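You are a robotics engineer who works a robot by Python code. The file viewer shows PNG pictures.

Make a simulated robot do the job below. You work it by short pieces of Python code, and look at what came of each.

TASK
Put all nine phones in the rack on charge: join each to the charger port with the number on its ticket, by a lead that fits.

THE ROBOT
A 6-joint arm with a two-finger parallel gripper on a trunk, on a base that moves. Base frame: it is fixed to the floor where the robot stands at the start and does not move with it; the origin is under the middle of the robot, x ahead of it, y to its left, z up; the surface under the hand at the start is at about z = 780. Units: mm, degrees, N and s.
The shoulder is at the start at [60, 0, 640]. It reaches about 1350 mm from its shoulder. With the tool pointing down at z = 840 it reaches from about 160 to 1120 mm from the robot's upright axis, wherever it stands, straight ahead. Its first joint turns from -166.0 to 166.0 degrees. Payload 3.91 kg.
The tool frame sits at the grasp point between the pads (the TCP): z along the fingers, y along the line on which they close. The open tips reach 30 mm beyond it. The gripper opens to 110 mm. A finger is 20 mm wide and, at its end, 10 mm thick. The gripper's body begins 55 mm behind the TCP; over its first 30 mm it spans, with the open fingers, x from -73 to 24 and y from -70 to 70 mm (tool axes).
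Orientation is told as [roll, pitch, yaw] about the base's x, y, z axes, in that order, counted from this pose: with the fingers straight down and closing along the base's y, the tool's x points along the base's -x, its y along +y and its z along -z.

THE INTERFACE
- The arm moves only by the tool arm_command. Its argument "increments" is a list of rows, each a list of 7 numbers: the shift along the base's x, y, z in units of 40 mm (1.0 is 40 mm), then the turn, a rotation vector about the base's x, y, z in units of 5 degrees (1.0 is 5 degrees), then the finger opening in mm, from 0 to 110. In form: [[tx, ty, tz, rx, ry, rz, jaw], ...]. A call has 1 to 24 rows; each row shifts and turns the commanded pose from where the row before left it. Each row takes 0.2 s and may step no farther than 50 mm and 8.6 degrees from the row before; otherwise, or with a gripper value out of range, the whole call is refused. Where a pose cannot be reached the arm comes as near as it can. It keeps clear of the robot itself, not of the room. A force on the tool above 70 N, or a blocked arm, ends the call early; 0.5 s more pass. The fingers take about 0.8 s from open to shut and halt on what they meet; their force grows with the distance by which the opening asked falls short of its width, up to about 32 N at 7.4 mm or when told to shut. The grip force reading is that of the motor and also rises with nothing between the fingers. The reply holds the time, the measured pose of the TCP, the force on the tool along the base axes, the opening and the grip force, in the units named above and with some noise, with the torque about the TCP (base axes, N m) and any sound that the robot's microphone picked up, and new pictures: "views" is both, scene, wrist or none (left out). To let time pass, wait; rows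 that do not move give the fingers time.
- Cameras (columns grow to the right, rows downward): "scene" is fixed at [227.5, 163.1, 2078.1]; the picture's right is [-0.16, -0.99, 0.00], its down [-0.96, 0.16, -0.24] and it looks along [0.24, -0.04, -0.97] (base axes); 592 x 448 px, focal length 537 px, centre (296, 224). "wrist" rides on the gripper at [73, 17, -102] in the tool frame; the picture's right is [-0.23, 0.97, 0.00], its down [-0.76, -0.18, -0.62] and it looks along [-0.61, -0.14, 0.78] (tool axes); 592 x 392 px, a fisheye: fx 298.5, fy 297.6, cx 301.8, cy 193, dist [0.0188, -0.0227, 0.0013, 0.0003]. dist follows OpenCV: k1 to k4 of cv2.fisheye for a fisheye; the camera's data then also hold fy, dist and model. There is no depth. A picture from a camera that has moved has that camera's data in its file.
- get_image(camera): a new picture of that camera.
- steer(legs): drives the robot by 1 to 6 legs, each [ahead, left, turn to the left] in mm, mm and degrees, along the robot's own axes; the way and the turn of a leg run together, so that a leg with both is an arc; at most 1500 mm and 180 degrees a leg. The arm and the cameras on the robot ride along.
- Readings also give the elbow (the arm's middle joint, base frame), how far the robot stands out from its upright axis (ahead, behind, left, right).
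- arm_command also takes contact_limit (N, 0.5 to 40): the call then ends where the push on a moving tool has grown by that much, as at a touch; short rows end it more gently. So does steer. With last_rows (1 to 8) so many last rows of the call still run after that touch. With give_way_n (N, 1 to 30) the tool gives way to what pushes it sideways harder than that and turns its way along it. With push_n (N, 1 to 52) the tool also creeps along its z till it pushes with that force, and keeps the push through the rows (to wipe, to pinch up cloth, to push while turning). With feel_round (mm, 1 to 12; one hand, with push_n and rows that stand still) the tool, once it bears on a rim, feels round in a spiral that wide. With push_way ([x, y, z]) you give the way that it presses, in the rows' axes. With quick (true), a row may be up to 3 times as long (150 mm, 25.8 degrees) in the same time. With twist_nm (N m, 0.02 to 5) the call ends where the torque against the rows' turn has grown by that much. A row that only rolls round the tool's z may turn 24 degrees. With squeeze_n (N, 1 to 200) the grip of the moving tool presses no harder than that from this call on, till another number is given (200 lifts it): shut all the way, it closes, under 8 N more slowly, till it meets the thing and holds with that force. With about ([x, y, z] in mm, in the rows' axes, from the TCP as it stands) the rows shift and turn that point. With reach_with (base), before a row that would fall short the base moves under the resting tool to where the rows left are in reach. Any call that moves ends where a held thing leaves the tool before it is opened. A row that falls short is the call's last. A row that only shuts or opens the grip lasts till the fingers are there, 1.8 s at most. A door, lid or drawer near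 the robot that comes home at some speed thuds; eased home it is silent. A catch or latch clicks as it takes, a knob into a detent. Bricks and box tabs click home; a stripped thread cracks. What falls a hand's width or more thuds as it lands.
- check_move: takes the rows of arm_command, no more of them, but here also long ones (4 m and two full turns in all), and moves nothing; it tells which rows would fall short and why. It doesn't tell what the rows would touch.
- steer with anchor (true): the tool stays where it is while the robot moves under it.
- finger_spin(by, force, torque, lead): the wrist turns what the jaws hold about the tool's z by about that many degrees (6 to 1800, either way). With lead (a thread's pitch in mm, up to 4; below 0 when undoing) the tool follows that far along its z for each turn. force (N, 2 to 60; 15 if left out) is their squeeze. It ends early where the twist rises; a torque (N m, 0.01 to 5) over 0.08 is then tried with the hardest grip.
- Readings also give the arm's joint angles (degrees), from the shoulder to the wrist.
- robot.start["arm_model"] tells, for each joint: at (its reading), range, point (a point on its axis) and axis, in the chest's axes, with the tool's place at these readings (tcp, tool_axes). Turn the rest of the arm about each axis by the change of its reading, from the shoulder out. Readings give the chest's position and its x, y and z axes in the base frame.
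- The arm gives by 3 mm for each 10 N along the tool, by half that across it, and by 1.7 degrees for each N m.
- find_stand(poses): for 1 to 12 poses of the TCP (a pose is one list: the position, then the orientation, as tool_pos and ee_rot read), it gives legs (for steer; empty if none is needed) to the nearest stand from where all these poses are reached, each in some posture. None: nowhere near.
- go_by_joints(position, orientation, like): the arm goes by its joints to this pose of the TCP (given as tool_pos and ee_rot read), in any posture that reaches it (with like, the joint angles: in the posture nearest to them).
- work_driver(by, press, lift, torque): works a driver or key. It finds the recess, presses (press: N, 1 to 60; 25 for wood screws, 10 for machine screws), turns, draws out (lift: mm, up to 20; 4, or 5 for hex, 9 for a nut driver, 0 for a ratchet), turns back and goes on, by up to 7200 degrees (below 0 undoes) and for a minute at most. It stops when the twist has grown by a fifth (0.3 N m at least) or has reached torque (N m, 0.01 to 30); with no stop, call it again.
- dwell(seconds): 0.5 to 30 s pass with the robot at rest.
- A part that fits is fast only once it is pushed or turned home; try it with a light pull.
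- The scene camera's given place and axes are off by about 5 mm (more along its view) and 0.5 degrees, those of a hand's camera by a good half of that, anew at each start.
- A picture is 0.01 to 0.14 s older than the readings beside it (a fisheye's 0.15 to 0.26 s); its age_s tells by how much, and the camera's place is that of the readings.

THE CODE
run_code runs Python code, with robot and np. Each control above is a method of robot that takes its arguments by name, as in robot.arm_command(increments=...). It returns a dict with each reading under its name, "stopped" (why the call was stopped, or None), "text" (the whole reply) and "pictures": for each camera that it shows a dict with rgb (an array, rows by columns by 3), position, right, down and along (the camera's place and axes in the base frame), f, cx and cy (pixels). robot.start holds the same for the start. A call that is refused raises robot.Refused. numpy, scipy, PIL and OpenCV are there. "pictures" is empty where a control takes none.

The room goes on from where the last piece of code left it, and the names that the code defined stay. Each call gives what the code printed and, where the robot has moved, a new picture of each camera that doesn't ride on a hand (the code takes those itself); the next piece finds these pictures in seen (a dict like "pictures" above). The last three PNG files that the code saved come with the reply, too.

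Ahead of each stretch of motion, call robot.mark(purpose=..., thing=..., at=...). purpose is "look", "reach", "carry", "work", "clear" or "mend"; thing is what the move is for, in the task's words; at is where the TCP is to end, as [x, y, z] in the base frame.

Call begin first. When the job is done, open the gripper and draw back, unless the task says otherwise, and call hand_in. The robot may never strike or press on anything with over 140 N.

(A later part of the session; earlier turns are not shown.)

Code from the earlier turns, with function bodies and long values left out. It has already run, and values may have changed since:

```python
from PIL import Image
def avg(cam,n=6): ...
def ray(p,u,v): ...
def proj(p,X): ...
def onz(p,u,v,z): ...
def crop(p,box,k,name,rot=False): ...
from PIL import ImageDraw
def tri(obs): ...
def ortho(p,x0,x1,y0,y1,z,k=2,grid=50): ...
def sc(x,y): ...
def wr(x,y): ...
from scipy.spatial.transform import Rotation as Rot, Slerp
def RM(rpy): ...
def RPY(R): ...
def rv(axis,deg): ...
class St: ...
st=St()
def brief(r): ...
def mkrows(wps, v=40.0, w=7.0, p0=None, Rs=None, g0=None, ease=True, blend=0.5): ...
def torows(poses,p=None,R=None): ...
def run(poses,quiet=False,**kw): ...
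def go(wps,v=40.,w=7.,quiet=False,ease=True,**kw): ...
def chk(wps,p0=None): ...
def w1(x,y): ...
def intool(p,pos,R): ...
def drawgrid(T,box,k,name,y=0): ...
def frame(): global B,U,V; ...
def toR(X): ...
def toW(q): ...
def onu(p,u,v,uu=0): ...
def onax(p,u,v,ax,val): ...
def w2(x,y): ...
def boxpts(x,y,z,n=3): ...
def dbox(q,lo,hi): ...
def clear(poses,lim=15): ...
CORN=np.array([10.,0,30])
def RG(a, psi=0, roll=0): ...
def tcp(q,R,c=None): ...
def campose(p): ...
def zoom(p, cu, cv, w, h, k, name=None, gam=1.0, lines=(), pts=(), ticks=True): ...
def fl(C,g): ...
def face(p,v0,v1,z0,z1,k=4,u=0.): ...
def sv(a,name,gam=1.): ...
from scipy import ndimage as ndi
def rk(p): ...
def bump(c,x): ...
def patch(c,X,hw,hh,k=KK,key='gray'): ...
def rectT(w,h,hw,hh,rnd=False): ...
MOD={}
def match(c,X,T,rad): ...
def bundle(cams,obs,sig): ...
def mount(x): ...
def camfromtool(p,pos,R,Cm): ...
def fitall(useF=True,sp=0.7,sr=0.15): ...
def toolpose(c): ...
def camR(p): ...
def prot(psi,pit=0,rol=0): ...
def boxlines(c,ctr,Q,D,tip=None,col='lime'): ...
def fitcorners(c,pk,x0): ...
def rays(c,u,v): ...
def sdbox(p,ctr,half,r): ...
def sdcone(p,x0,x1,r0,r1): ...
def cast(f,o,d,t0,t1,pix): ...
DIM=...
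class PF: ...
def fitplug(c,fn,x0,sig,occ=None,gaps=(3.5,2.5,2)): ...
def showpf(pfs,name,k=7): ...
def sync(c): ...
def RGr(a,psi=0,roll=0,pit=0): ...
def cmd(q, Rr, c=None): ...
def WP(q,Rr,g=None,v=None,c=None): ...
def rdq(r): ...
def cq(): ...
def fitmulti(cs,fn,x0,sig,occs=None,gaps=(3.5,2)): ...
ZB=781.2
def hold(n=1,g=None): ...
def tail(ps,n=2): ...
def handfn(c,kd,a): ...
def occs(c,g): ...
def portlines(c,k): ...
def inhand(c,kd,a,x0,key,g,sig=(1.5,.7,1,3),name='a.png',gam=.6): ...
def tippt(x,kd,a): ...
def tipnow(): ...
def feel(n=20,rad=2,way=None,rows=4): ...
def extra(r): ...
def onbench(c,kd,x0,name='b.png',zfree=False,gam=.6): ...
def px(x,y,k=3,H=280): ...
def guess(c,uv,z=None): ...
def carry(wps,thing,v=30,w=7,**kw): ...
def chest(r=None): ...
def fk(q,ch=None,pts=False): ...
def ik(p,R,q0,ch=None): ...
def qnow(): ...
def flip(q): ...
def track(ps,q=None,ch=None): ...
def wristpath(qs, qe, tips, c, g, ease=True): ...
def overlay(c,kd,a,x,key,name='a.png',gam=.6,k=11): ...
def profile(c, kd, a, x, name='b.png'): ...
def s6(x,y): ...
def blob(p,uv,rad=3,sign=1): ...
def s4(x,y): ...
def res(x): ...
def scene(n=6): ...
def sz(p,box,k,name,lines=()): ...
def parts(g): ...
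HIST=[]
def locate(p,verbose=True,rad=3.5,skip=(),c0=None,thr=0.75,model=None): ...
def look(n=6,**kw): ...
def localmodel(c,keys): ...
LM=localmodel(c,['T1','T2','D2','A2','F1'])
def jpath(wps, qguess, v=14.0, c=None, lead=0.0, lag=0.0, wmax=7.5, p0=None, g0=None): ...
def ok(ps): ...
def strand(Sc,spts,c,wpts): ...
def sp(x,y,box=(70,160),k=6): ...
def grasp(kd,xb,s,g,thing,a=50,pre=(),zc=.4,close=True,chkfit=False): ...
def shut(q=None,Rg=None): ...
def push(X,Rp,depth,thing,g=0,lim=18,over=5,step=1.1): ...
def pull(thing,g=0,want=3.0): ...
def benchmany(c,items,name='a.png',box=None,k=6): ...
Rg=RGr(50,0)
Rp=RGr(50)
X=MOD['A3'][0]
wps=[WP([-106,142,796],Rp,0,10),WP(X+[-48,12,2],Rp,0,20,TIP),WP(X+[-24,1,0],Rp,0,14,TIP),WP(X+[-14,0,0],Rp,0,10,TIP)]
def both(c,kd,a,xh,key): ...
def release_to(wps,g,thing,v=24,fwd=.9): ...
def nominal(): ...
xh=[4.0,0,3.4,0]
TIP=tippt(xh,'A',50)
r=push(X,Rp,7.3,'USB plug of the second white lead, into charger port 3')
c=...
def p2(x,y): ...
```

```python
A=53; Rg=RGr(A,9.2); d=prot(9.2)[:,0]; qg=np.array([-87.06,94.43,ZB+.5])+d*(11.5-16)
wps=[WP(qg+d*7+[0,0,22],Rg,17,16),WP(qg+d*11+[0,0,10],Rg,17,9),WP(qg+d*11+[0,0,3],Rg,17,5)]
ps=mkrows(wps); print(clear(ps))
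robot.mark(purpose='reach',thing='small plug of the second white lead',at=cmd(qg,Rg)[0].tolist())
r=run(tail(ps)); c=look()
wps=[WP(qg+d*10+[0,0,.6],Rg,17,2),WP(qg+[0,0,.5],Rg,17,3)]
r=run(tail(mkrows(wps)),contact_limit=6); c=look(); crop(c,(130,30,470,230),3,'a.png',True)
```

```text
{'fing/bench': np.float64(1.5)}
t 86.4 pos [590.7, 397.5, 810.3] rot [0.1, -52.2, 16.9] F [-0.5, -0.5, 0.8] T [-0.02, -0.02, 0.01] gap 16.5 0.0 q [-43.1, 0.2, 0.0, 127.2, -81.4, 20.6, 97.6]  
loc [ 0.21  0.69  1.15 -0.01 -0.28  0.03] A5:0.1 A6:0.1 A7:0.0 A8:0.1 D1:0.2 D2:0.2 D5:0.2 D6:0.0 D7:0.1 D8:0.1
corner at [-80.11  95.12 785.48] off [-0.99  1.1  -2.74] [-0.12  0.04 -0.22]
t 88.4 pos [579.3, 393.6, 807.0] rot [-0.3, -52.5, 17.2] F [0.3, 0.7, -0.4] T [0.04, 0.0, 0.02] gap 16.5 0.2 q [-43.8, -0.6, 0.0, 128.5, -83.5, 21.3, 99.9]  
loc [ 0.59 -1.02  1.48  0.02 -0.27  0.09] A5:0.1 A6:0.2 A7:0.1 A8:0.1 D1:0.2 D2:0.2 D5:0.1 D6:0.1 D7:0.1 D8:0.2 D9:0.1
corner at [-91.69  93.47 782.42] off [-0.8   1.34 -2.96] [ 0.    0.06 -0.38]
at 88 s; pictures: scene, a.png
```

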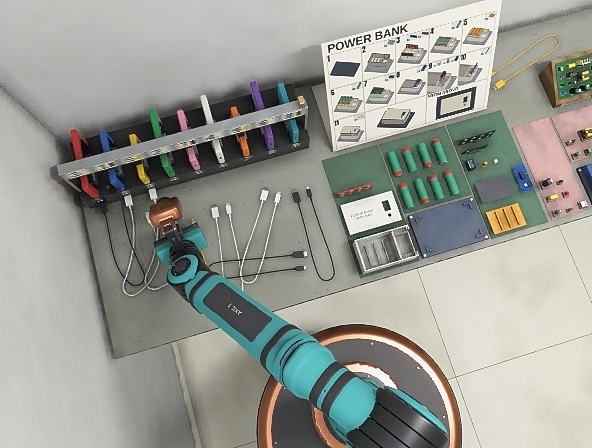

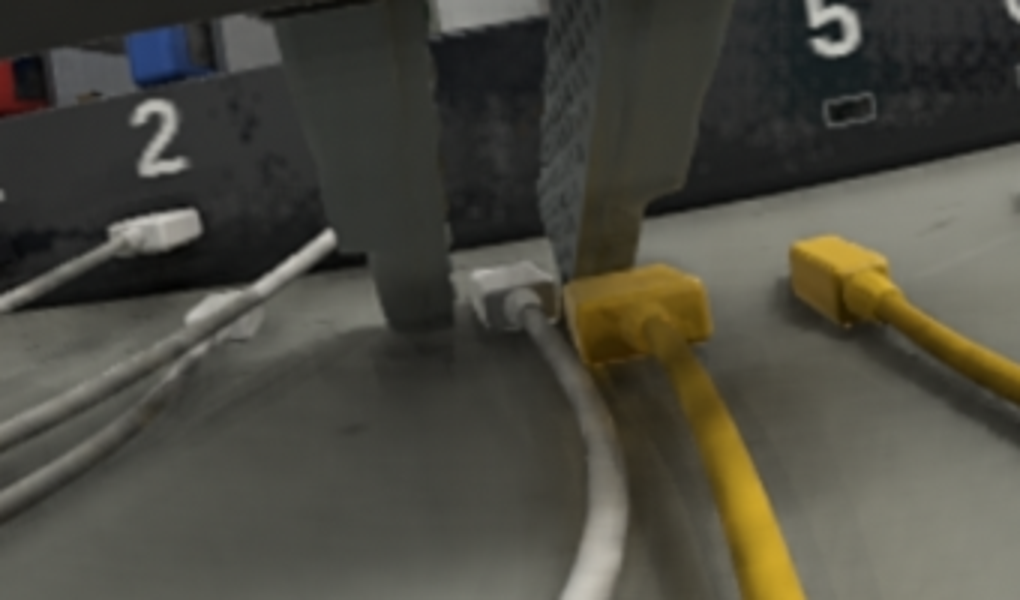

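```python
r=run([(st.p+[0,0,-.3],st.R,0)]*3); st.g=0
xh=[4.7,0,2.4,0]; TIP=tippt(xh,'w',A); X=MOD['F1'][0]; Rp=RGr(A,-1,90); nominal()
pa=jpath([WP([-97,100,822],Rg,0),WP([-98,160,885],Rg,0),WP([-70,232,884],Rg,0),WP(X+[-17,0,0],Rp,0,None,TIP)],[-15,-45,100],v=16,lead=.12,lag=.05); ok(pa)
robot.mark(purpose='carry',thing='small plug of the second white lead, to the red phone',at=pa[-1][0].tolist())
r=run(tail(pa)); extra(r)
c=look(); both(c,'w',A,xh,'F1'); crop(c,(0,0,592,280),2,'c.png',True)
```

```text
t 89.4 pos [578.9, 393.4, 806.5] rot [0.4, -52.8, 16.7] F [0.0, 0.7, 0.6] T [0.0, -0.02, 0.0] gap 10.7 32.2 q [-43.7, -0.6, 0.0, 128.7, -84.4, 21.0, 101.1]  
N 20 q [-44.  -0. 129. -85.  21. 102.] -> [-44.   9. 125.   1. -44.  90.] {'fing/bench': np.float64(4.1)}
t 94.0 pos [611.3, 533.2, 874.0] rot [90.1, -0.1, -46.2] F [0.3, -0.3, -0.1] T [0.03, -0.03, 0.0] gap 10.7 31.9 q [-44.2, 8.2, 0.0, 125.3, 0.6, -43.6, 89.4]  
  > mean force: [-0.22, 0.21, -0.38]
loc [ 0.33 -0.54  0.88 -0.02 -0.38 -0.18] D1:0.1
corner at [-39.81 248.67 875.93] off [-1.65  2.19 -1.54] [0.19 0.51 0.14]
in hand [4.7 0.  2.4 0. ] tip-port [-16.35  -1.75   0.06] axis [ 1.    -0.02   0.009] wide [-0.009  0.003  1.   ]
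at 94 s; pictures: scene, a.png, c.png
```

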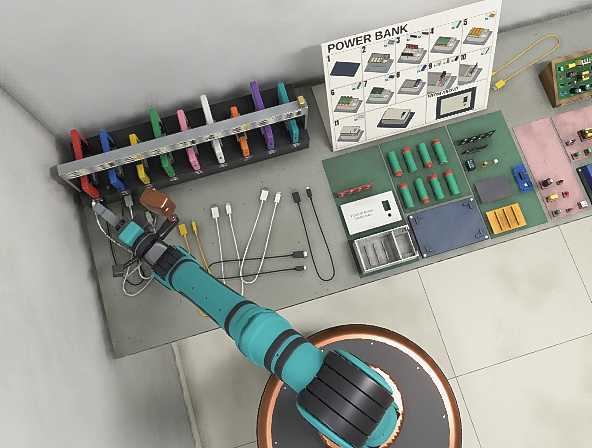

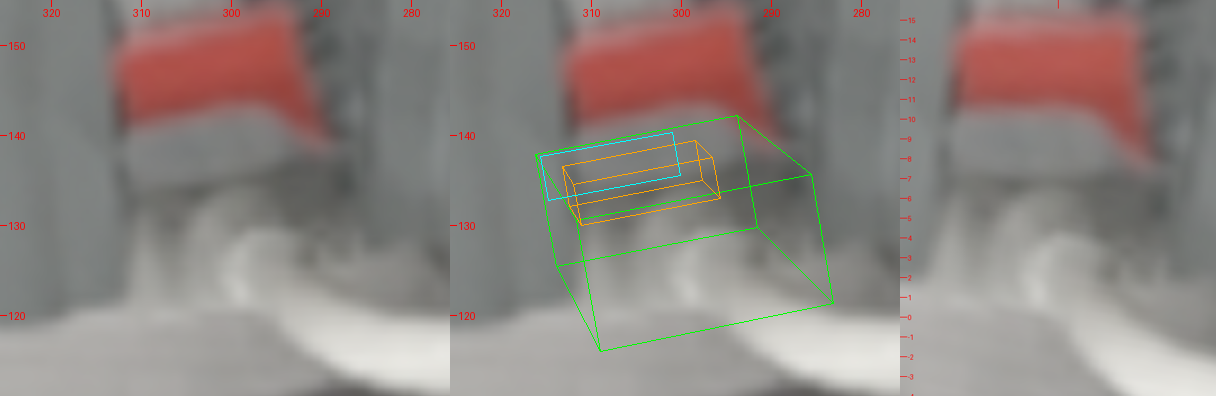

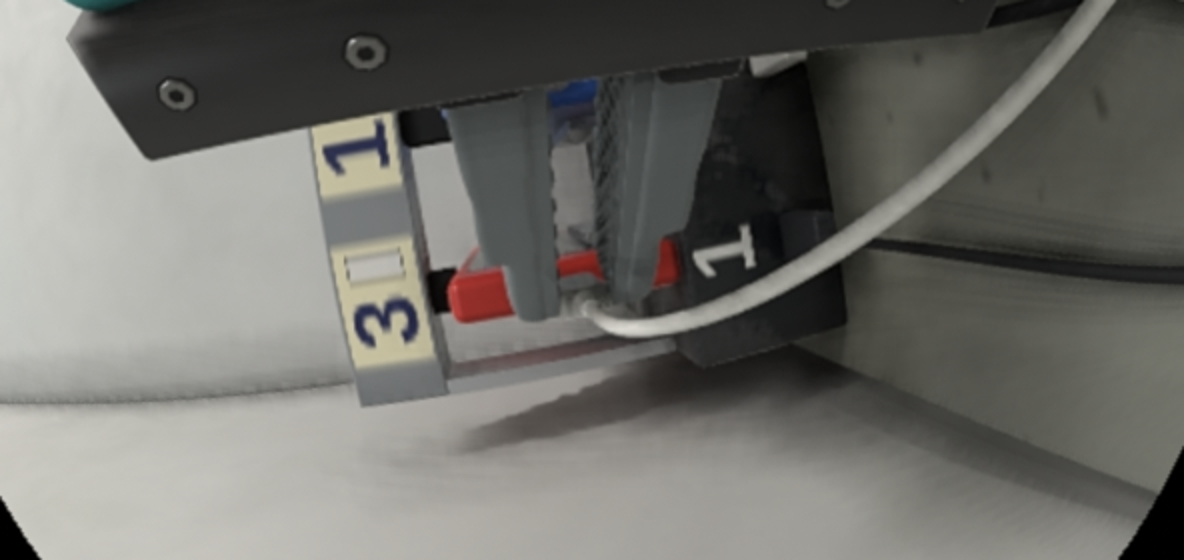

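```python
MOD['T1']=LM['T1']; MOD['T2']=LM['T2']
c=look(n=12)
def faceimg(c,X,hw,hh,k=10,u=None):
    Y=np.array(X,float); 
    if u is not None: Y[0]=u
    a=np.stack([patch(dict(c,ch=c['rgb'][...,i]),Y,hw,hh,k,'ch') for i in range(3)],-1); im=Image.fromarray((255*(np.clip(a,0,255)/255)**.7).astype(np.uint8)); d=ImageDraw.Draw(im)
    d.line([(hw*k,0),(hw*k,2*hh*k)],fill='cyan'); d.line([(0,hh*k),(2*hw*k,hh*k)],fill='cyan'); return im
old=[h for h in HIST if 'F1' in h['ob'] and abs(toolpose(h)[1][2,1])>.9][-1]
im=Image.new('RGB',(900,900)); im.paste(faceimg(old,X,18,45),(0,0)); im.paste(faceimg(c,X,18,45),(370,0)); im.save('b.png')
fn,Lv,q=handfn(c,'w',A); uv=proj(c,q); g=c['gray']; lo,hi=70,190
cc=dict(c,rgb=np.repeat(np.clip((g-lo)/(hi-lo)*255,0,255)[...,None],3,2)); overlay(cc,'w',A,[4.7,0,3.9,0],'F1','a.png',gam=.8,k=12)
```

```text
loc [-0.98 -0.7   0.57 -0.13 -0.65 -0.14] D1:0.1 T1:0.1
corner at [-41.08 248.59 876.2 ] off [-0.38  2.27 -1.82] [0.3  0.77 0.1 ]
in hand [4.7 0.  3.9 0. ] tip-port [-17.65  -3.31   0.45] axis [ 1.    -0.019  0.014] wide [-0.013  0.005  1.   ]
at 94 s; pictures: b.png, a.png
```

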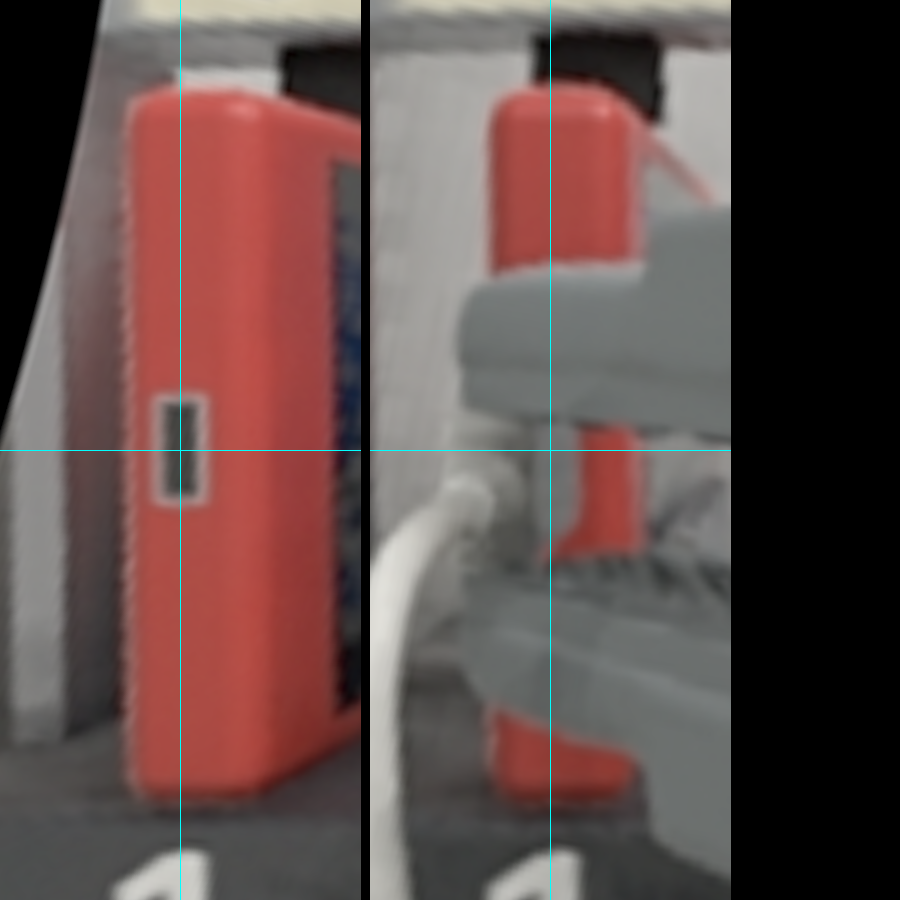

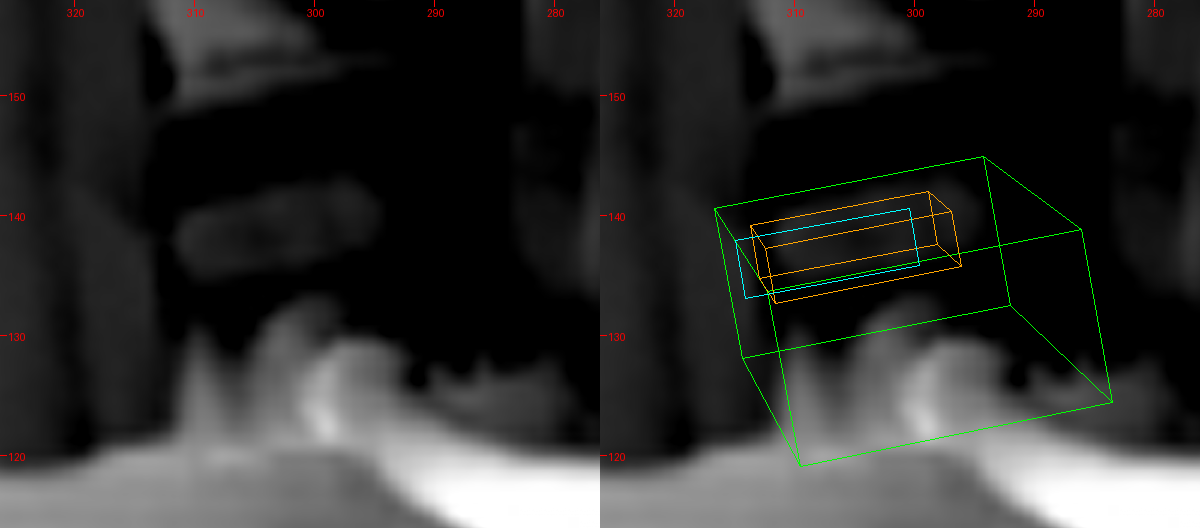

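```python
xh=[5.3,0,3.35,-.5]; TIP=tippt(xh,'w',A)
LM=localmodel(c,['T1','D1']); 
for nm,dz in(('P',32),('Q',-31)): Y=X+[0,0,dz]; LM[nm+'1']=[Y,patch(c,Y,8,5)]
st.LM=LM
robot.mark(purpose='work',thing='small plug of the second white lead, into the red phone',at=cmd(X+[7,0,0],Rp,TIP)[0].tolist())
r=run(tail(mkrows([WP(X+[-4.5,0,0],Rp,0,5,TIP)],w=1.5)))
c=look(model=LM); overlay(c,'w',A,xh,'F1',k=9)
```

```text
t 95.5 pos [623.0, 538.6, 875.8] rot [89.6, 1.0, -46.1] F [-0.3, -0.6, -0.5] T [0.03, 0.01, 0.01] gap 10.7 32.0 q [-43.7, 9.0, 0.0, 124.0, -0.2, -42.8, 91.0]  
loc [-0.32 -0.42 -0.17 -0.45 -0.6  -0.05] T1:0.2 D1:0.2 P1:0.5 Q1:0.7
corner at [-28.81 251.51 876.05] off [-0.12  1.92 -1.78] [0.18 0.46 0.04]
in hand [ 5.3   0.    3.35 -0.5 ] tip-port [-4.76  0.37 -0.17] axis [ 1.    -0.008 -0.005] wide [ 0.005 -0.002  1.   ]
at 95 s; pictures: scene, a.png
```

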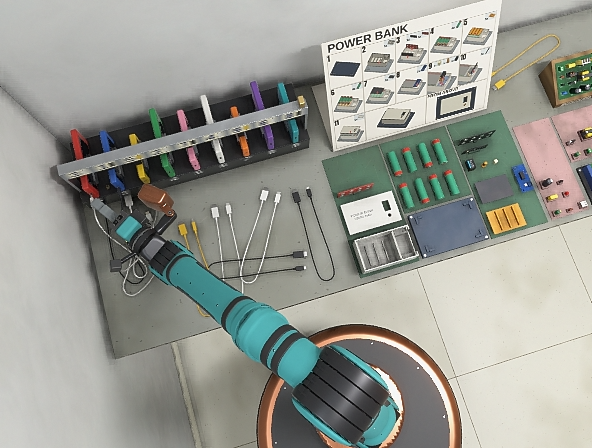

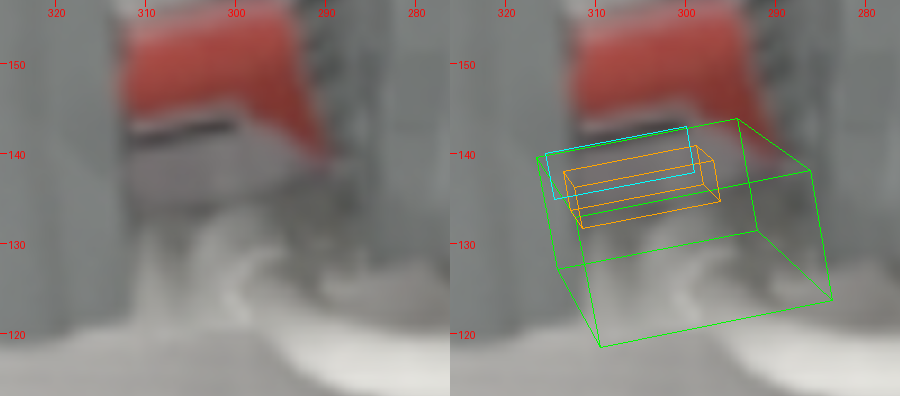

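```python
r=push(X+[0,-.45,-.1],Rp,6.8,'small plug of the second white lead, into the red phone',step=1.0,over=5.5)
c=look(model=LM); overlay(c,'w',A,xh,'F1',k=9)
```

```text
17 {'fing/rack': np.float64(5.5)}
t 99.6 pos [634.2, 538.1, 874.5] rot [89.9, 0.5, -45.4] F [-3.3, 2.7, 1.4] T [0.01, -0.01, 0.15] gap 10.6 32.1 q [-42.7, 9.8, 0.0, 123.1, -2.7, -43.0, 92.4] STOP stopped in row 17: the force on the tool changed by as much as was asked; the commanded pose now lies on the row's line, as far along as the tool got
  > heard: snap
loc [-0.19 -0.24  0.07 -0.24 -0.45 -0.1 ] T1:0.1 D1:0.1 P1:0.1
corner at [-17.9  250.26 876.05] off [-0.57  1.35 -1.52] [0.31 0.54 0.26]
in hand [ 5.3   0.    3.35 -0.5 ] tip-port [ 6.18 -0.62  0.03] axis [1.    0.003 0.003] wide [-0.003 -0.001  1.   ]
at 100 s; pictures: scene, a.png
```

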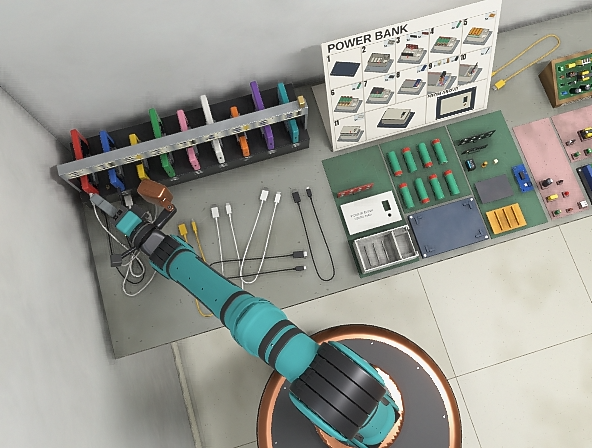

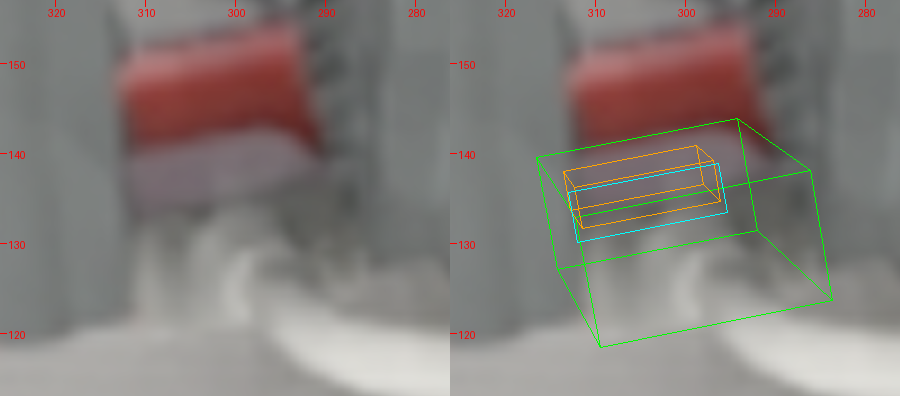

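```python
held=pull('small plug in the red phone')
Sc=scene(); sz(Sc,(80,160,260,340),6,'b.png'); crop(HIST[-1],(0,0,592,392),2,'a.png',True)
```

```text
corner at [-17.98 250.51 876.09] off [-2.52  1.11 -1.56] [0.23 0.43 1.17]
pull [ 3.2  2.5 -0.7] moved -0.08 of 2.0 []
at 101 s; pictures: scene, b.png, a.png
```

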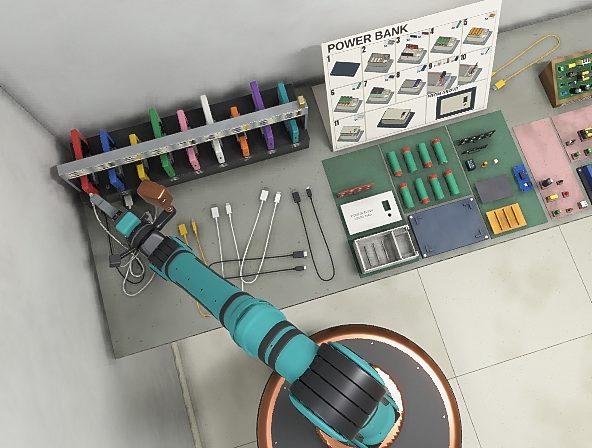

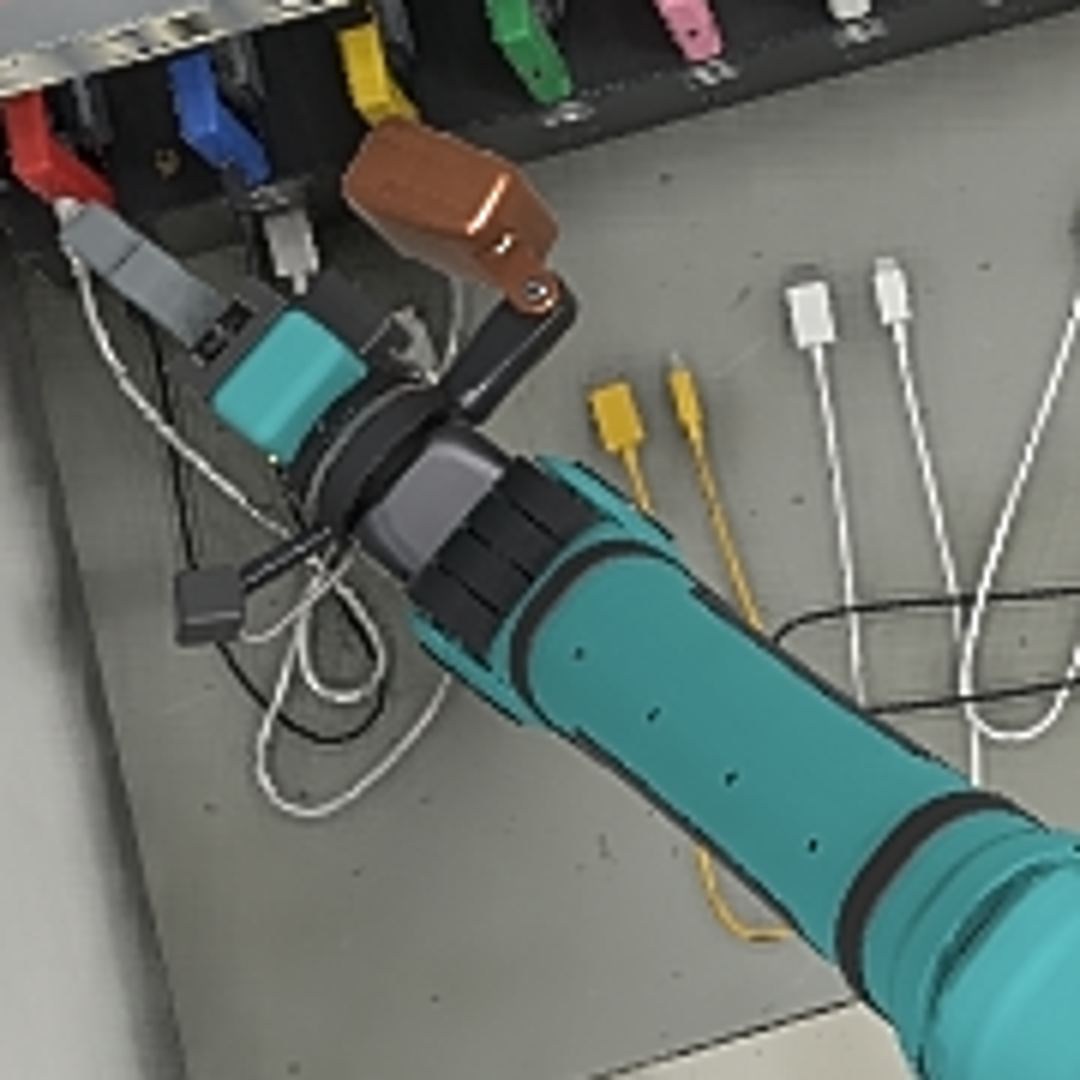

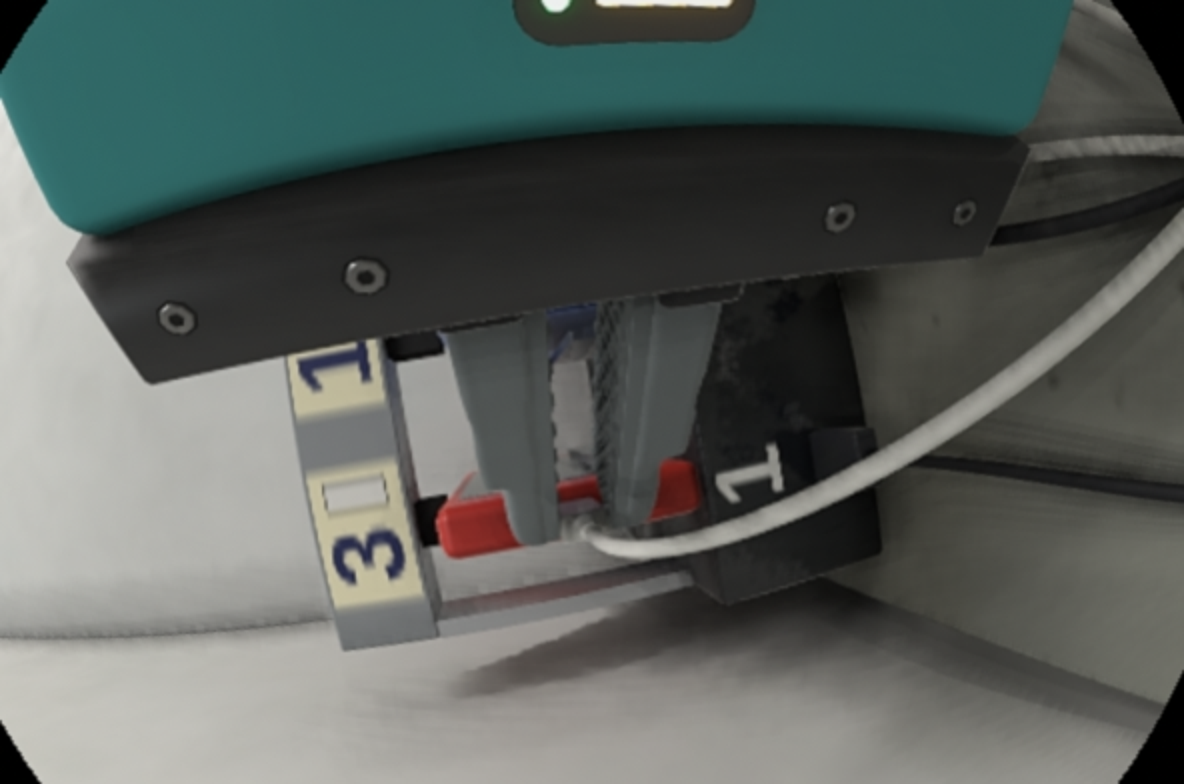

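```python
def unroll_to(wps,qg,g,thing,v=18,lead=.15):
    pr=st.p+U*.8; pa=jpath(wps,qg,v=v,lead=lead,p0=pr,g0=g); ps=[(pr,st.R,g)]*2+pa; ok(ps)
    robot.mark(purpose='clear',thing=thing,at=pa[2][0].tolist())
    r=run(tail(ps)); extra(r); return r
MOD.pop('F1'); st.LM=None
q0=st.tp+st.tR@CORN; nominal()
unroll_to([WP(q0+[-26,-18,6],st.tR,22),WP([-85,195,905],st.tR,22),WP([-125,90,885],st.tR,20),WP([-138,49,824],RGr(50,-1),17)],[-60,30,85],22,'small plug in the red phone',v=20)
c=look(); crop(c,(0,0,592,280),2,'a.png',True); Sc=scene(); sz(Sc,(80,160,260,340),5,'b.png')
```

```text
N 19 q [-43.  10. 123.  -3. -43.  93.] -> [-45.  -7. 129. -65.  32.  88.] {'fing/rack': np.float64(13.5)}
Traceback (most recent call last):
  File "code56", line 8, in <module>
    unroll_to([WP(q0+[-26,-18,6],st.tR,22),WP([-85,195,905],st.tR,22),WP([-125,90,885],st.tR,20),WP([-138,49,824],RGr(50,-1),17)],[-60,30,85],22,'small plug in the red phone',v=20)
    ~~~~~~~~~^^^^^^^^^^^^^^^^^^^^^^^^^^^^^^^^^^^^^^^^^^^^^^^^^^^^^^^^^^^^^^^^^^^^^^^^^^^^^^^^^^^^^^^^^^^^^^^^^^^^^^^^^^^^^^^^^^^^^^^^^^^^^^^^^^^^^^^^^^^^^^^^^^^^^^^^^^^^^^^^^^^^^^^
  File "code56", line 3, in unroll_to
    pr=st.p+U*.8; pa=jpath(wps,qg,v=v,lead=lead,p0=pr,g0=g); ps=[(pr,st.R,g)]*2+pa; ok(ps)
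                                                                                    ~~^^^^
  File "code39", line 18, in ok
    if 'every row' not in t: raise RuntimeError(t)
                             ^^^^^^^^^^^^^^^^^^^^^
RuntimeError: would fall short: row 14, 15, 16, 17, 18, 19, 20, 21 (row 14: the arm can't take that pose from this posture; short by 4.0 mm and 2.0 degrees; another posture of the arm reaches the last pose; with reach_with the robot looks for a place from which the rows are in reach)
at 101 s; pictures: scene
```

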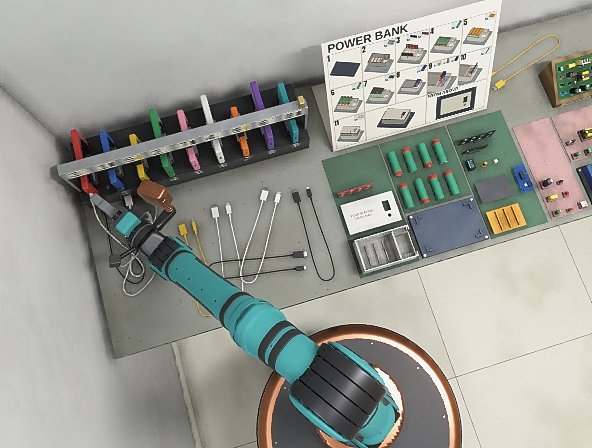

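```python
def jpath(wps,qguess,v=14.,c=None,lead=0.0,lag=0.0,wmax=8.2,p0=None,g0=None,head=()):
    c=CORN if c is None else c; P0=st.p if p0 is None else p0; qs=ik(P0,st.R,qnow()); qe=ik(wps[-1][0],wps[-1][1],np.r_[qs[:3],qguess])
    # model-to-command offset at the start fades out along the way
    cands=[]
    for it in range(14):
        cw=[(w_[0]+w_[1]@c,st.R,w_[2]) for w_ in wps]
        ps0=mkrows(cw,v=v,w=100,p0=P0+st.R@c,g0=g0,blend=1.2); N=len(ps0); ss=np.linspace(0,1,N+1)[1:]
        tt=np.clip((ss-lead)/(1-lead-lag),0,1); tt=tt*tt*(3-2*tt)*.4+tt*.6
        if qs[4]*qe[4]<0:
            t0=qs[4]/(qs[4]-qe[4]); i=int(np.searchsorted(tt,t0)); m=(tt[i]+tt[i-1])/2; tt=np.interp(tt,[0,m,1],[0,t0,1])
        pa=wristpath(qs,qe,[(t,p) for t,(p,R,g) in zip(tt,ps0)],c,0); pa=[(a[0],a[1],b[2]) for a,b in zip(pa,ps0)]
        rows=np.array(torows(pa,p=P0))
        if np.linalg.norm(rows[:,3:6],axis=1).max()*5<wmax and np.linalg.norm(rows[:,:3],axis=1).max()*40<48:
            t=robot.check_move(increments=torows((list(head)+pa)[:24]))['text']
            if 'every row' in t: print('N',N,'q',qs.round(),'->',qe.round(),clear(pa,14)); return pa
            print(N,t[:70]); cands.append(N)
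            if len(cands)>3: break
        v*=.94
    raise RuntimeError('no path')
def unroll_to(wps,qg,g,thing,v=18,lead=.15):
    pr=st.p+U*.8; hd=[(pr,st.R,g)]*2; pa=jpath(wps,qg,v=v,lead=lead,p0=pr,g0=g,head=hd)
    robot.mark(purpose='clear',thing=thing,at=pa[2][0].tolist())
    r=run(tail(hd+pa)); extra(r); return r
unroll_to([WP(q0+[-26,-18,6],st.tR,22),WP([-85,195,905],st.tR,22),WP([-125,90,885],st.tR,20),WP([-138,49,824],RGr(50,-1),17)],[-60,30,85],22,'small plug in the red phone',v=22)
c=look(); crop(c,(0,0,592,280),2,'a.png',True); Sc=scene(); sz(Sc,(80,160,260,340),5,'b.png')
```

```text
17 would fall short: row 13, 14, 15, 16, 17, 18, 19 (row 13: the arm can'
18 would fall short: row 14, 15, 16, 17, 18, 19, 20 (row 14: the arm can'
19 would fall short: row 14, 15, 16, 17, 18, 19, 20, 21 (row 14: the arm 
20 would fall short: row 15, 16, 17, 18, 19, 20, 21, 22 (row 15: the arm 
Traceback (most recent call last):
  File "code57", line 25, in <module>
    unroll_to([WP(q0+[-26,-18,6],st.tR,22),WP([-85,195,905],st.tR,22),WP([-125,90,885],st.tR,20),WP([-138,49,824],RGr(50,-1),17)],[-60,30,85],22,'small plug in the red phone',v=22)
    ~~~~~~~~~^^^^^^^^^^^^^^^^^^^^^^^^^^^^^^^^^^^^^^^^^^^^^^^^^^^^^^^^^^^^^^^^^^^^^^^^^^^^^^^^^^^^^^^^^^^^^^^^^^^^^^^^^^^^^^^^^^^^^^^^^^^^^^^^^^^^^^^^^^^^^^^^^^^^^^^^^^^^^^^^^^^^^^^
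  File "code57", line 22, in unroll_to
    pr=st.p+U*.8; hd=[(pr,st.R,g)]*2; pa=jpath(wps,qg,v=v,lead=lead,p0=pr,g0=g,head=hd)
                                         ~~~~~^^^^^^^^^^^^^^^^^^^^^^^^^^^^^^^^^^^^^^^^^
  File "code57", line 20, in jpath
    raise RuntimeError('no path')
RuntimeError: no path
at 101 s; pictures: scene
```

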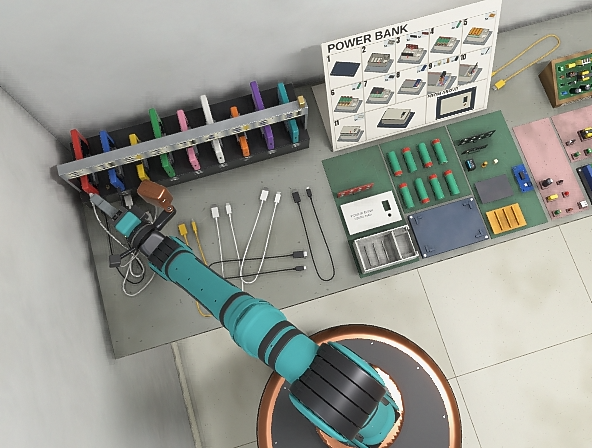

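```python
def jpath(wps,qguess,v=14.,c=None,lead=0.0,lag=0.0,wmax=8.0,p0=None,g0=None,head=()):
    c=CORN if c is None else c; P0=st.p if p0 is None else p0; qs=ik(P0,st.R,qnow()); qe=ik(wps[-1][0],wps[-1][1],np.r_[qs[:3],qguess])
    cross=qs[4]*qe[4]<0
    for it in range(14):
        cw=[(w_[0]+w_[1]@c,st.R,w_[2]) for w_ in wps]
        ps0=mkrows(cw,v=v,w=100,p0=P0+st.R@c,g0=g0,blend=1.2); N=len(ps0); ss=np.linspace(0,1,N+1)[1:]
        tt=np.clip((ss-lead)/(1-lead-lag),0,1); tt=tt*tt*(3-2*tt)*.4+tt*.6
        if cross:
            t0=qs[4]/(qs[4]-qe[4]); i=int(np.searchsorted(tt,t0)); m=(tt[i]+tt[i-1])/2; tt=np.interp(tt,[0,m,1],[0,t0,1])
        pa=wristpath(qs,qe,[(t,p) for t,(p,R,g) in zip(tt,ps0)],c,0); pa=[(a[0],a[1],b[2]) for a,b in zip(pa,ps0)]
        rows=np.array(torows(pa,p=P0))
        if np.linalg.norm(rows[:,3:6],axis=1).max()*5<wmax and np.linalg.norm(rows[:,:3],axis=1).max()*40<48: break
        v*=.94
    test=lambda ps:'every row' in robot.check_move(increments=torows((list(head)+ps)[:24]))['text']
    if cross:
        qc=ik(pa[i][0],pa[i][1],qs+(qe-qs)*tt[i]); Rc=fk(qc)[1]; ax5=Rot.from_matrix(fk(qc+[0,0,0,0,1,0])[1]@Rc.T).as_rotvec(); n=np.cross(ax5,Rc[:,2])
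        wgt=np.interp(tt,[0,t0*.7,t0+(1-t0)*.3,1],[0,1,1,0])
        def var(dl): return [(p+(Q-np.eye(3))@R@[0,0,205.],Q@R,g) for (p,R,g),Q in zip(pa,[rv(n,dl*w_+1e-9) for w_ in wgt])]
        dls=np.arange(-2.5,2.51,.25); good=np.array([test(var(dl)) for dl in dls]); print(''.join('+' if a else '.' for a in good))
        if not good.any(): raise RuntimeError('no path')
        dl=dls[np.argmax(ndi.distance_transform_edt(np.r_[0,good,0])[1:-1]-.01*abs(dls))]; pa=var(dl); print('tilt',dl)
    elif not test(pa): raise RuntimeError('no path')
    print('N',N,'q',qs.round(),'->',qe.round(),clear(pa,14)); return pa
pr=st.p+U*.8; hd=[(pr,st.R,22)]*2
wps=[WP(q0+[-26,-18,6],st.tR,22),WP([-85,195,905],st.tR,22),WP([-125,90,885],st.tR,20),WP([-138,49,824],RGr(50,-1),17)]
pa=jpath(wps,[-60,30,85],v=22,lead=.15,p0=pr,g0=22,head=hd)
print(fk(qnow())[0]-st.p,np.degrees(Rot.from_matrix(fk(qnow())[1]@st.R.T).as_rotvec()))
```

```text
...++++++............
tilt -1.0
N 17 q [-43.  10. 123.  -3. -43.  93.] -> [-45.  -7. 129. -65.  32.  88.] {}
[-0.67196971 -0.38088654  2.11285628] [-0.19240451 -0.03139442 -1.03647841]
at 101 s; pictures: scene
```

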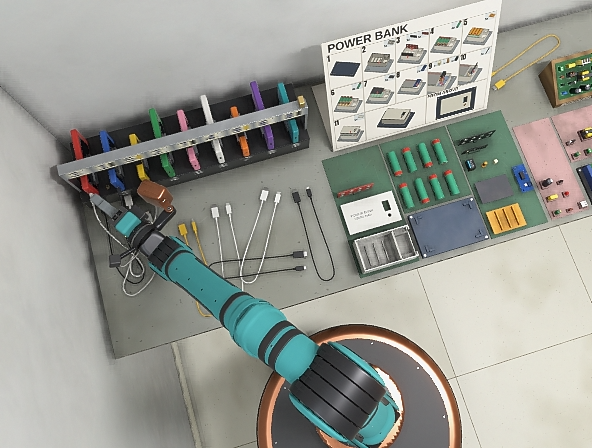

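```python
robot.mark(purpose='clear',thing='small plug in the red phone',at=pa[2][0].tolist())
r=run(tail(hd+pa)); extra(r)
c=look(); crop(c,(0,0,592,280),2,'a.png',True); Sc=scene(); sz(Sc,(80,160,260,340),5,'b.png')
```

```text
t 106.3 pos [539.5, 348.3, 850.7] rot [0.0, -50.8, 6.9] F [0.2, -0.4, -0.4] T [0.01, 0.01, -0.01] gap 17.8 0.0 q [-45.7, -7.3, 0.0, 129.5, -66.5, 32.0, 89.7]  
  > mean force: [0.08, 0.07, -0.15]
loc [ 0.63 -0.84  0.41  0.05 -0.19  0.13] F3:0.0 A6:0.1 A7:0.2 F7:0.1 A8:0.1 F8:0.1 A9:0.1 F9:0.1 D2:0.1 D3:0.0 D6:0.2 D7:0.1 D8:0.2 D9:0.0
corner at [-138.     49.38  824.53] off [-1.    0.12 -2.23] [-0.04  1.08 -0.37]
at 106 s; pictures: scene, a.png, b.png
```

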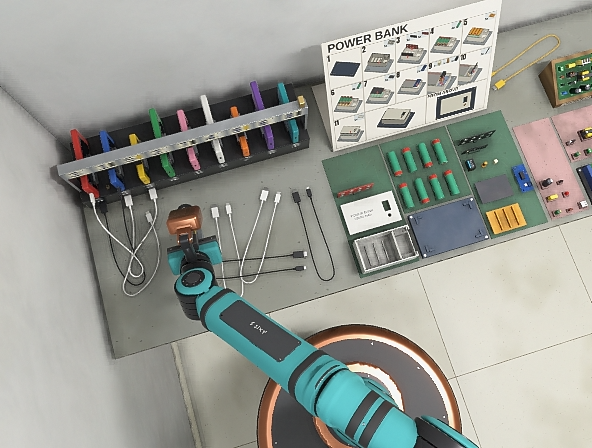

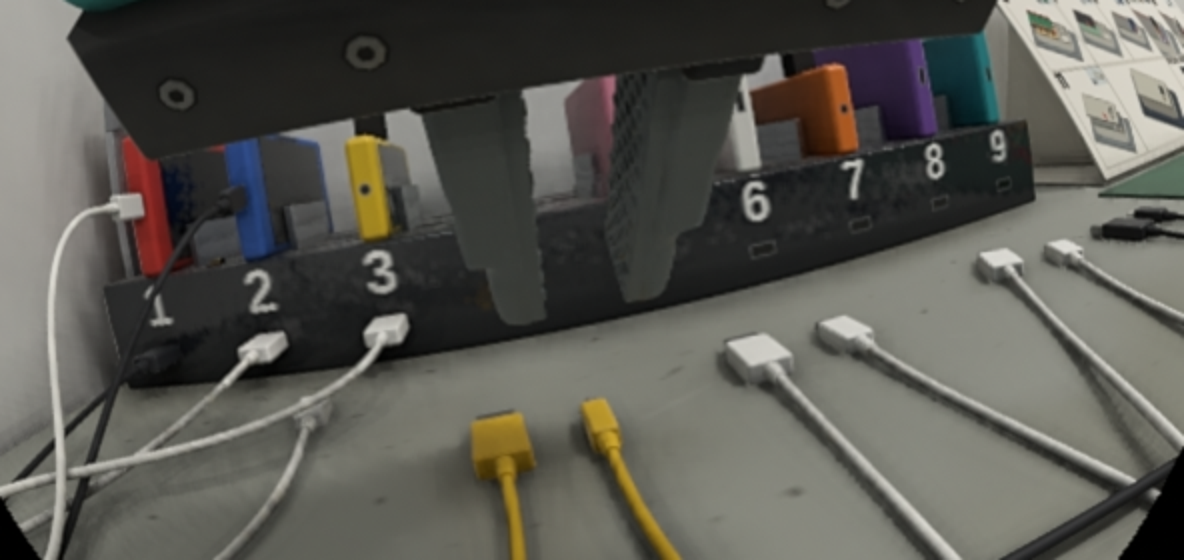

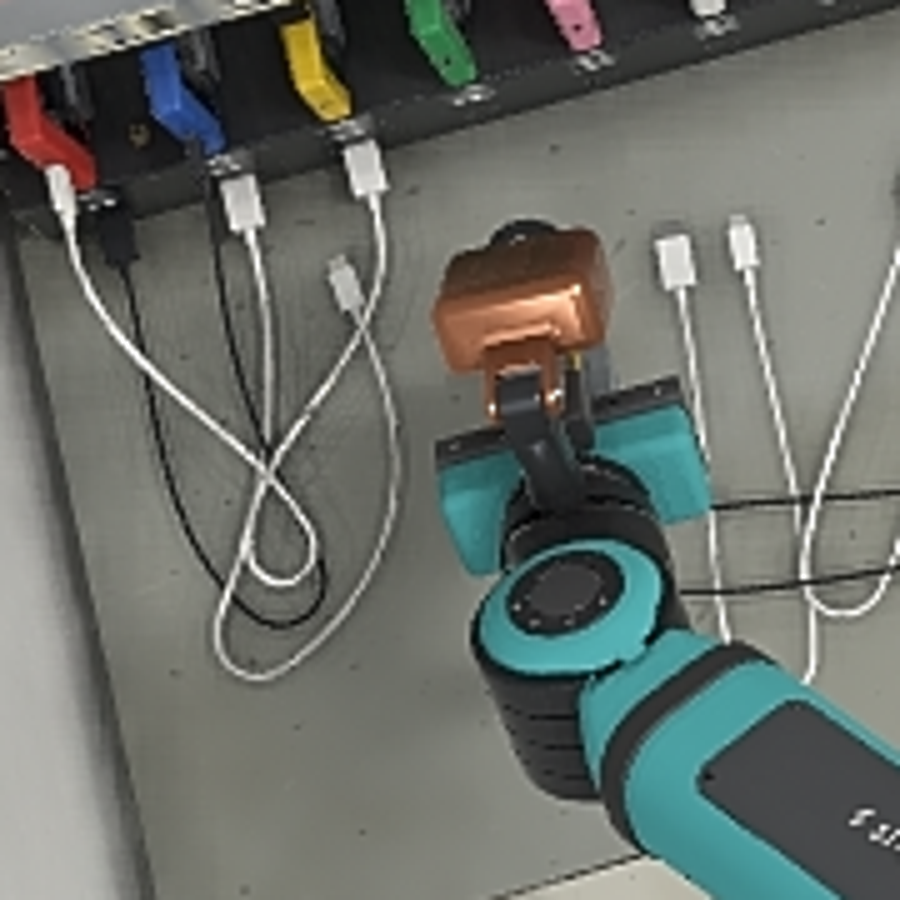

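```python
D=DIM['y']
def fn(x): return np.array([x[0],x[1],ZB+x[5]/2]),prot(x[2]),dict(D,L=x[3],W=x[4],H=x[5],tl=x[6])
side=[h for h in HIST if abs((toolpose(h)[0]+toolpose(h)[1]@CORN)[1]-123.8)<1 and abs((toolpose(h)[0]+toolpose(h)[1]@CORN)[0]+38)<2][0]
xx,pfs=fitmulti([c,side],fn,[-118,49,-1,22,8,8,8],[3,3,5,2,2,2,2]); print(xx.round(2)); showpf(pfs,'a.png',4)
xA4,xA5,xs5=benchmany(c,[('A',p2(503,432),0),('A',p2(757,348),-5),('w',p2(843,326),-5)],'b.png')
```

```text
[-116.62   48.38   -1.51   22.11    7.56    7.16    9.66]
A [-117.02   77.34    2.52   -0.09] rms 8.2
A [-98.2   -9.77  -6.4   -0.02] rms 7.3
w [-100.8   -42.94   -5.6     0.25] rms 6.9
at 106 s; pictures: a.png, b.png
```

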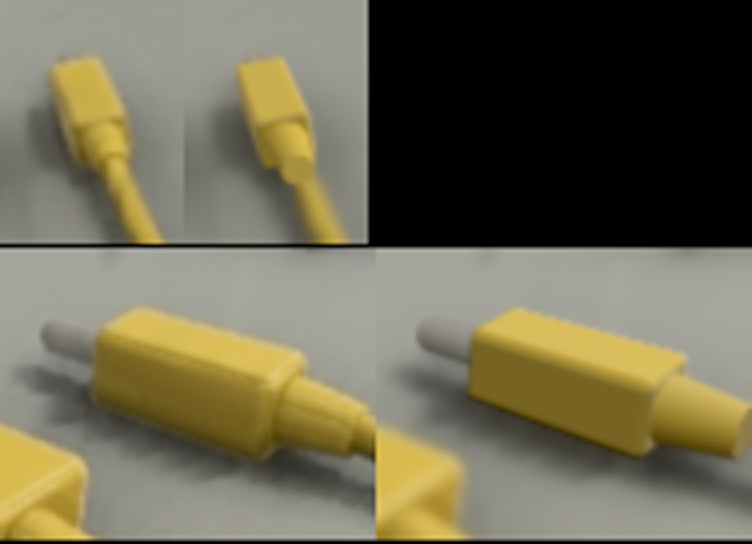

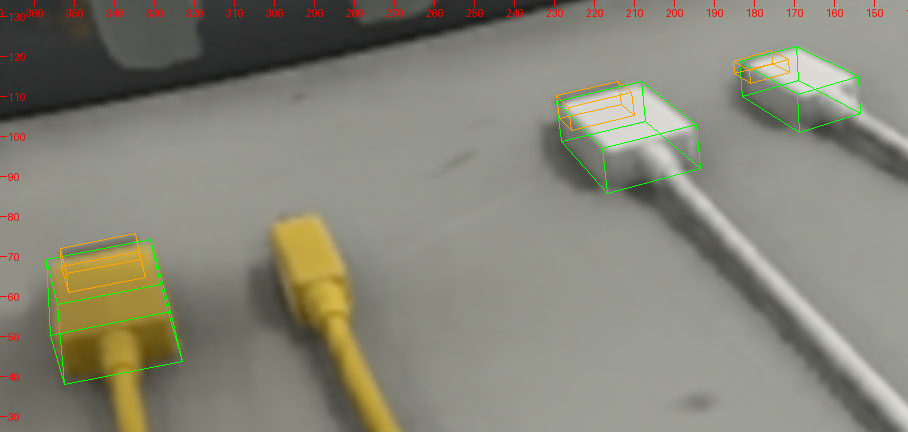

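```python
DIM['y'].update(L=22,W=7.5,H=7.5,tl=9,tw=3,th=3,r=1.2)
r=grasp('y',[-117,48.4,-1.5],16.5,15,'small plug of the near yellow lead',pre=[WP([-128,48.6,806],RGr(50,-1.5),15,16)])
xh=[5.5,0,3.3,0]; TIP=tippt(xh,'y',50); Rp=RGr(50); X=MOD['F3'][0]
wps=[WP([-118,52,812],Rp,0,14),WP(X+[-48,-22,-8],Rp,0,26,TIP),WP(X+[-26,-1,0],Rp,0,14,TIP),WP(X+[-16,0,0],Rp,0,10,TIP)]
r=carry(wps,'small plug of the near yellow lead, to the yellow phone')
c=look(); both(c,'y',50,xh,'F3'); crop(c,(0,0,592,280),2,'c.png',True)
```

```text
{}
loc [ 0.64 -0.52  0.43  0.07 -0.15  0.04] A6:0.1 A7:0.1 A8:0.1 A9:0.1 D1:0.2 D2:0.1 D3:0.0 D6:0.0 D7:0.2 D8:0.2 D9:0.1
corner at [-121.82   48.53  783.58] off [-1.68  0.13 -1.4 ] [ 0.28  1.27 -0.23]
t 108.7 pos [554.9, 349.7, 808.5] rot [0.2, -49.5, 5.7] F [0.9, -0.8, 0.9] T [-0.01, -0.02, -0.03] gap 6.8 32.4 q [-44.4, -3.7, 0.0, 130.6, -71.5, 29.9, 96.3]  
{'fing/bench': np.float64(5.1)}
t 111.2 pos [626.4, 433.2, 886.0] rot [0.5, -49.6, 7.2] F [-1.0, 0.0, 0.0] T [0.02, -0.01, 0.02] gap 7.0 31.8 q [-45.3, 2.4, 0.0, 114.9, -57.7, 33.4, 79.6]  
  > mean force: [0.68, 0.22, -0.58]
loc [-0.   -0.65  1.09  0.01 -0.21  0.06] A4:0.0 F4:0.1 A5:0.0 F5:0.1 A6:0.1 F6:0.2 A7:0.3 F7:0.0 A8:0.1 D1:0.2 D2:0.3 D3:0.0 D4:0.0 D5:0.1 D6:0.0 D7:0.0 D8:0.1
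corner at [-42.87 123.25 859.98] off [-0.62  0.64 -0.58] [-0.03  1.32 -0.05]
in hand [5.5 0.  3.3 0. ] tip-port [-17.07  -0.61  -0.8 ] axis [ 1.    -0.003  0.001] wide [0.003 1.    0.006]
at 111 s; pictures: scene, a.png, c.png
```

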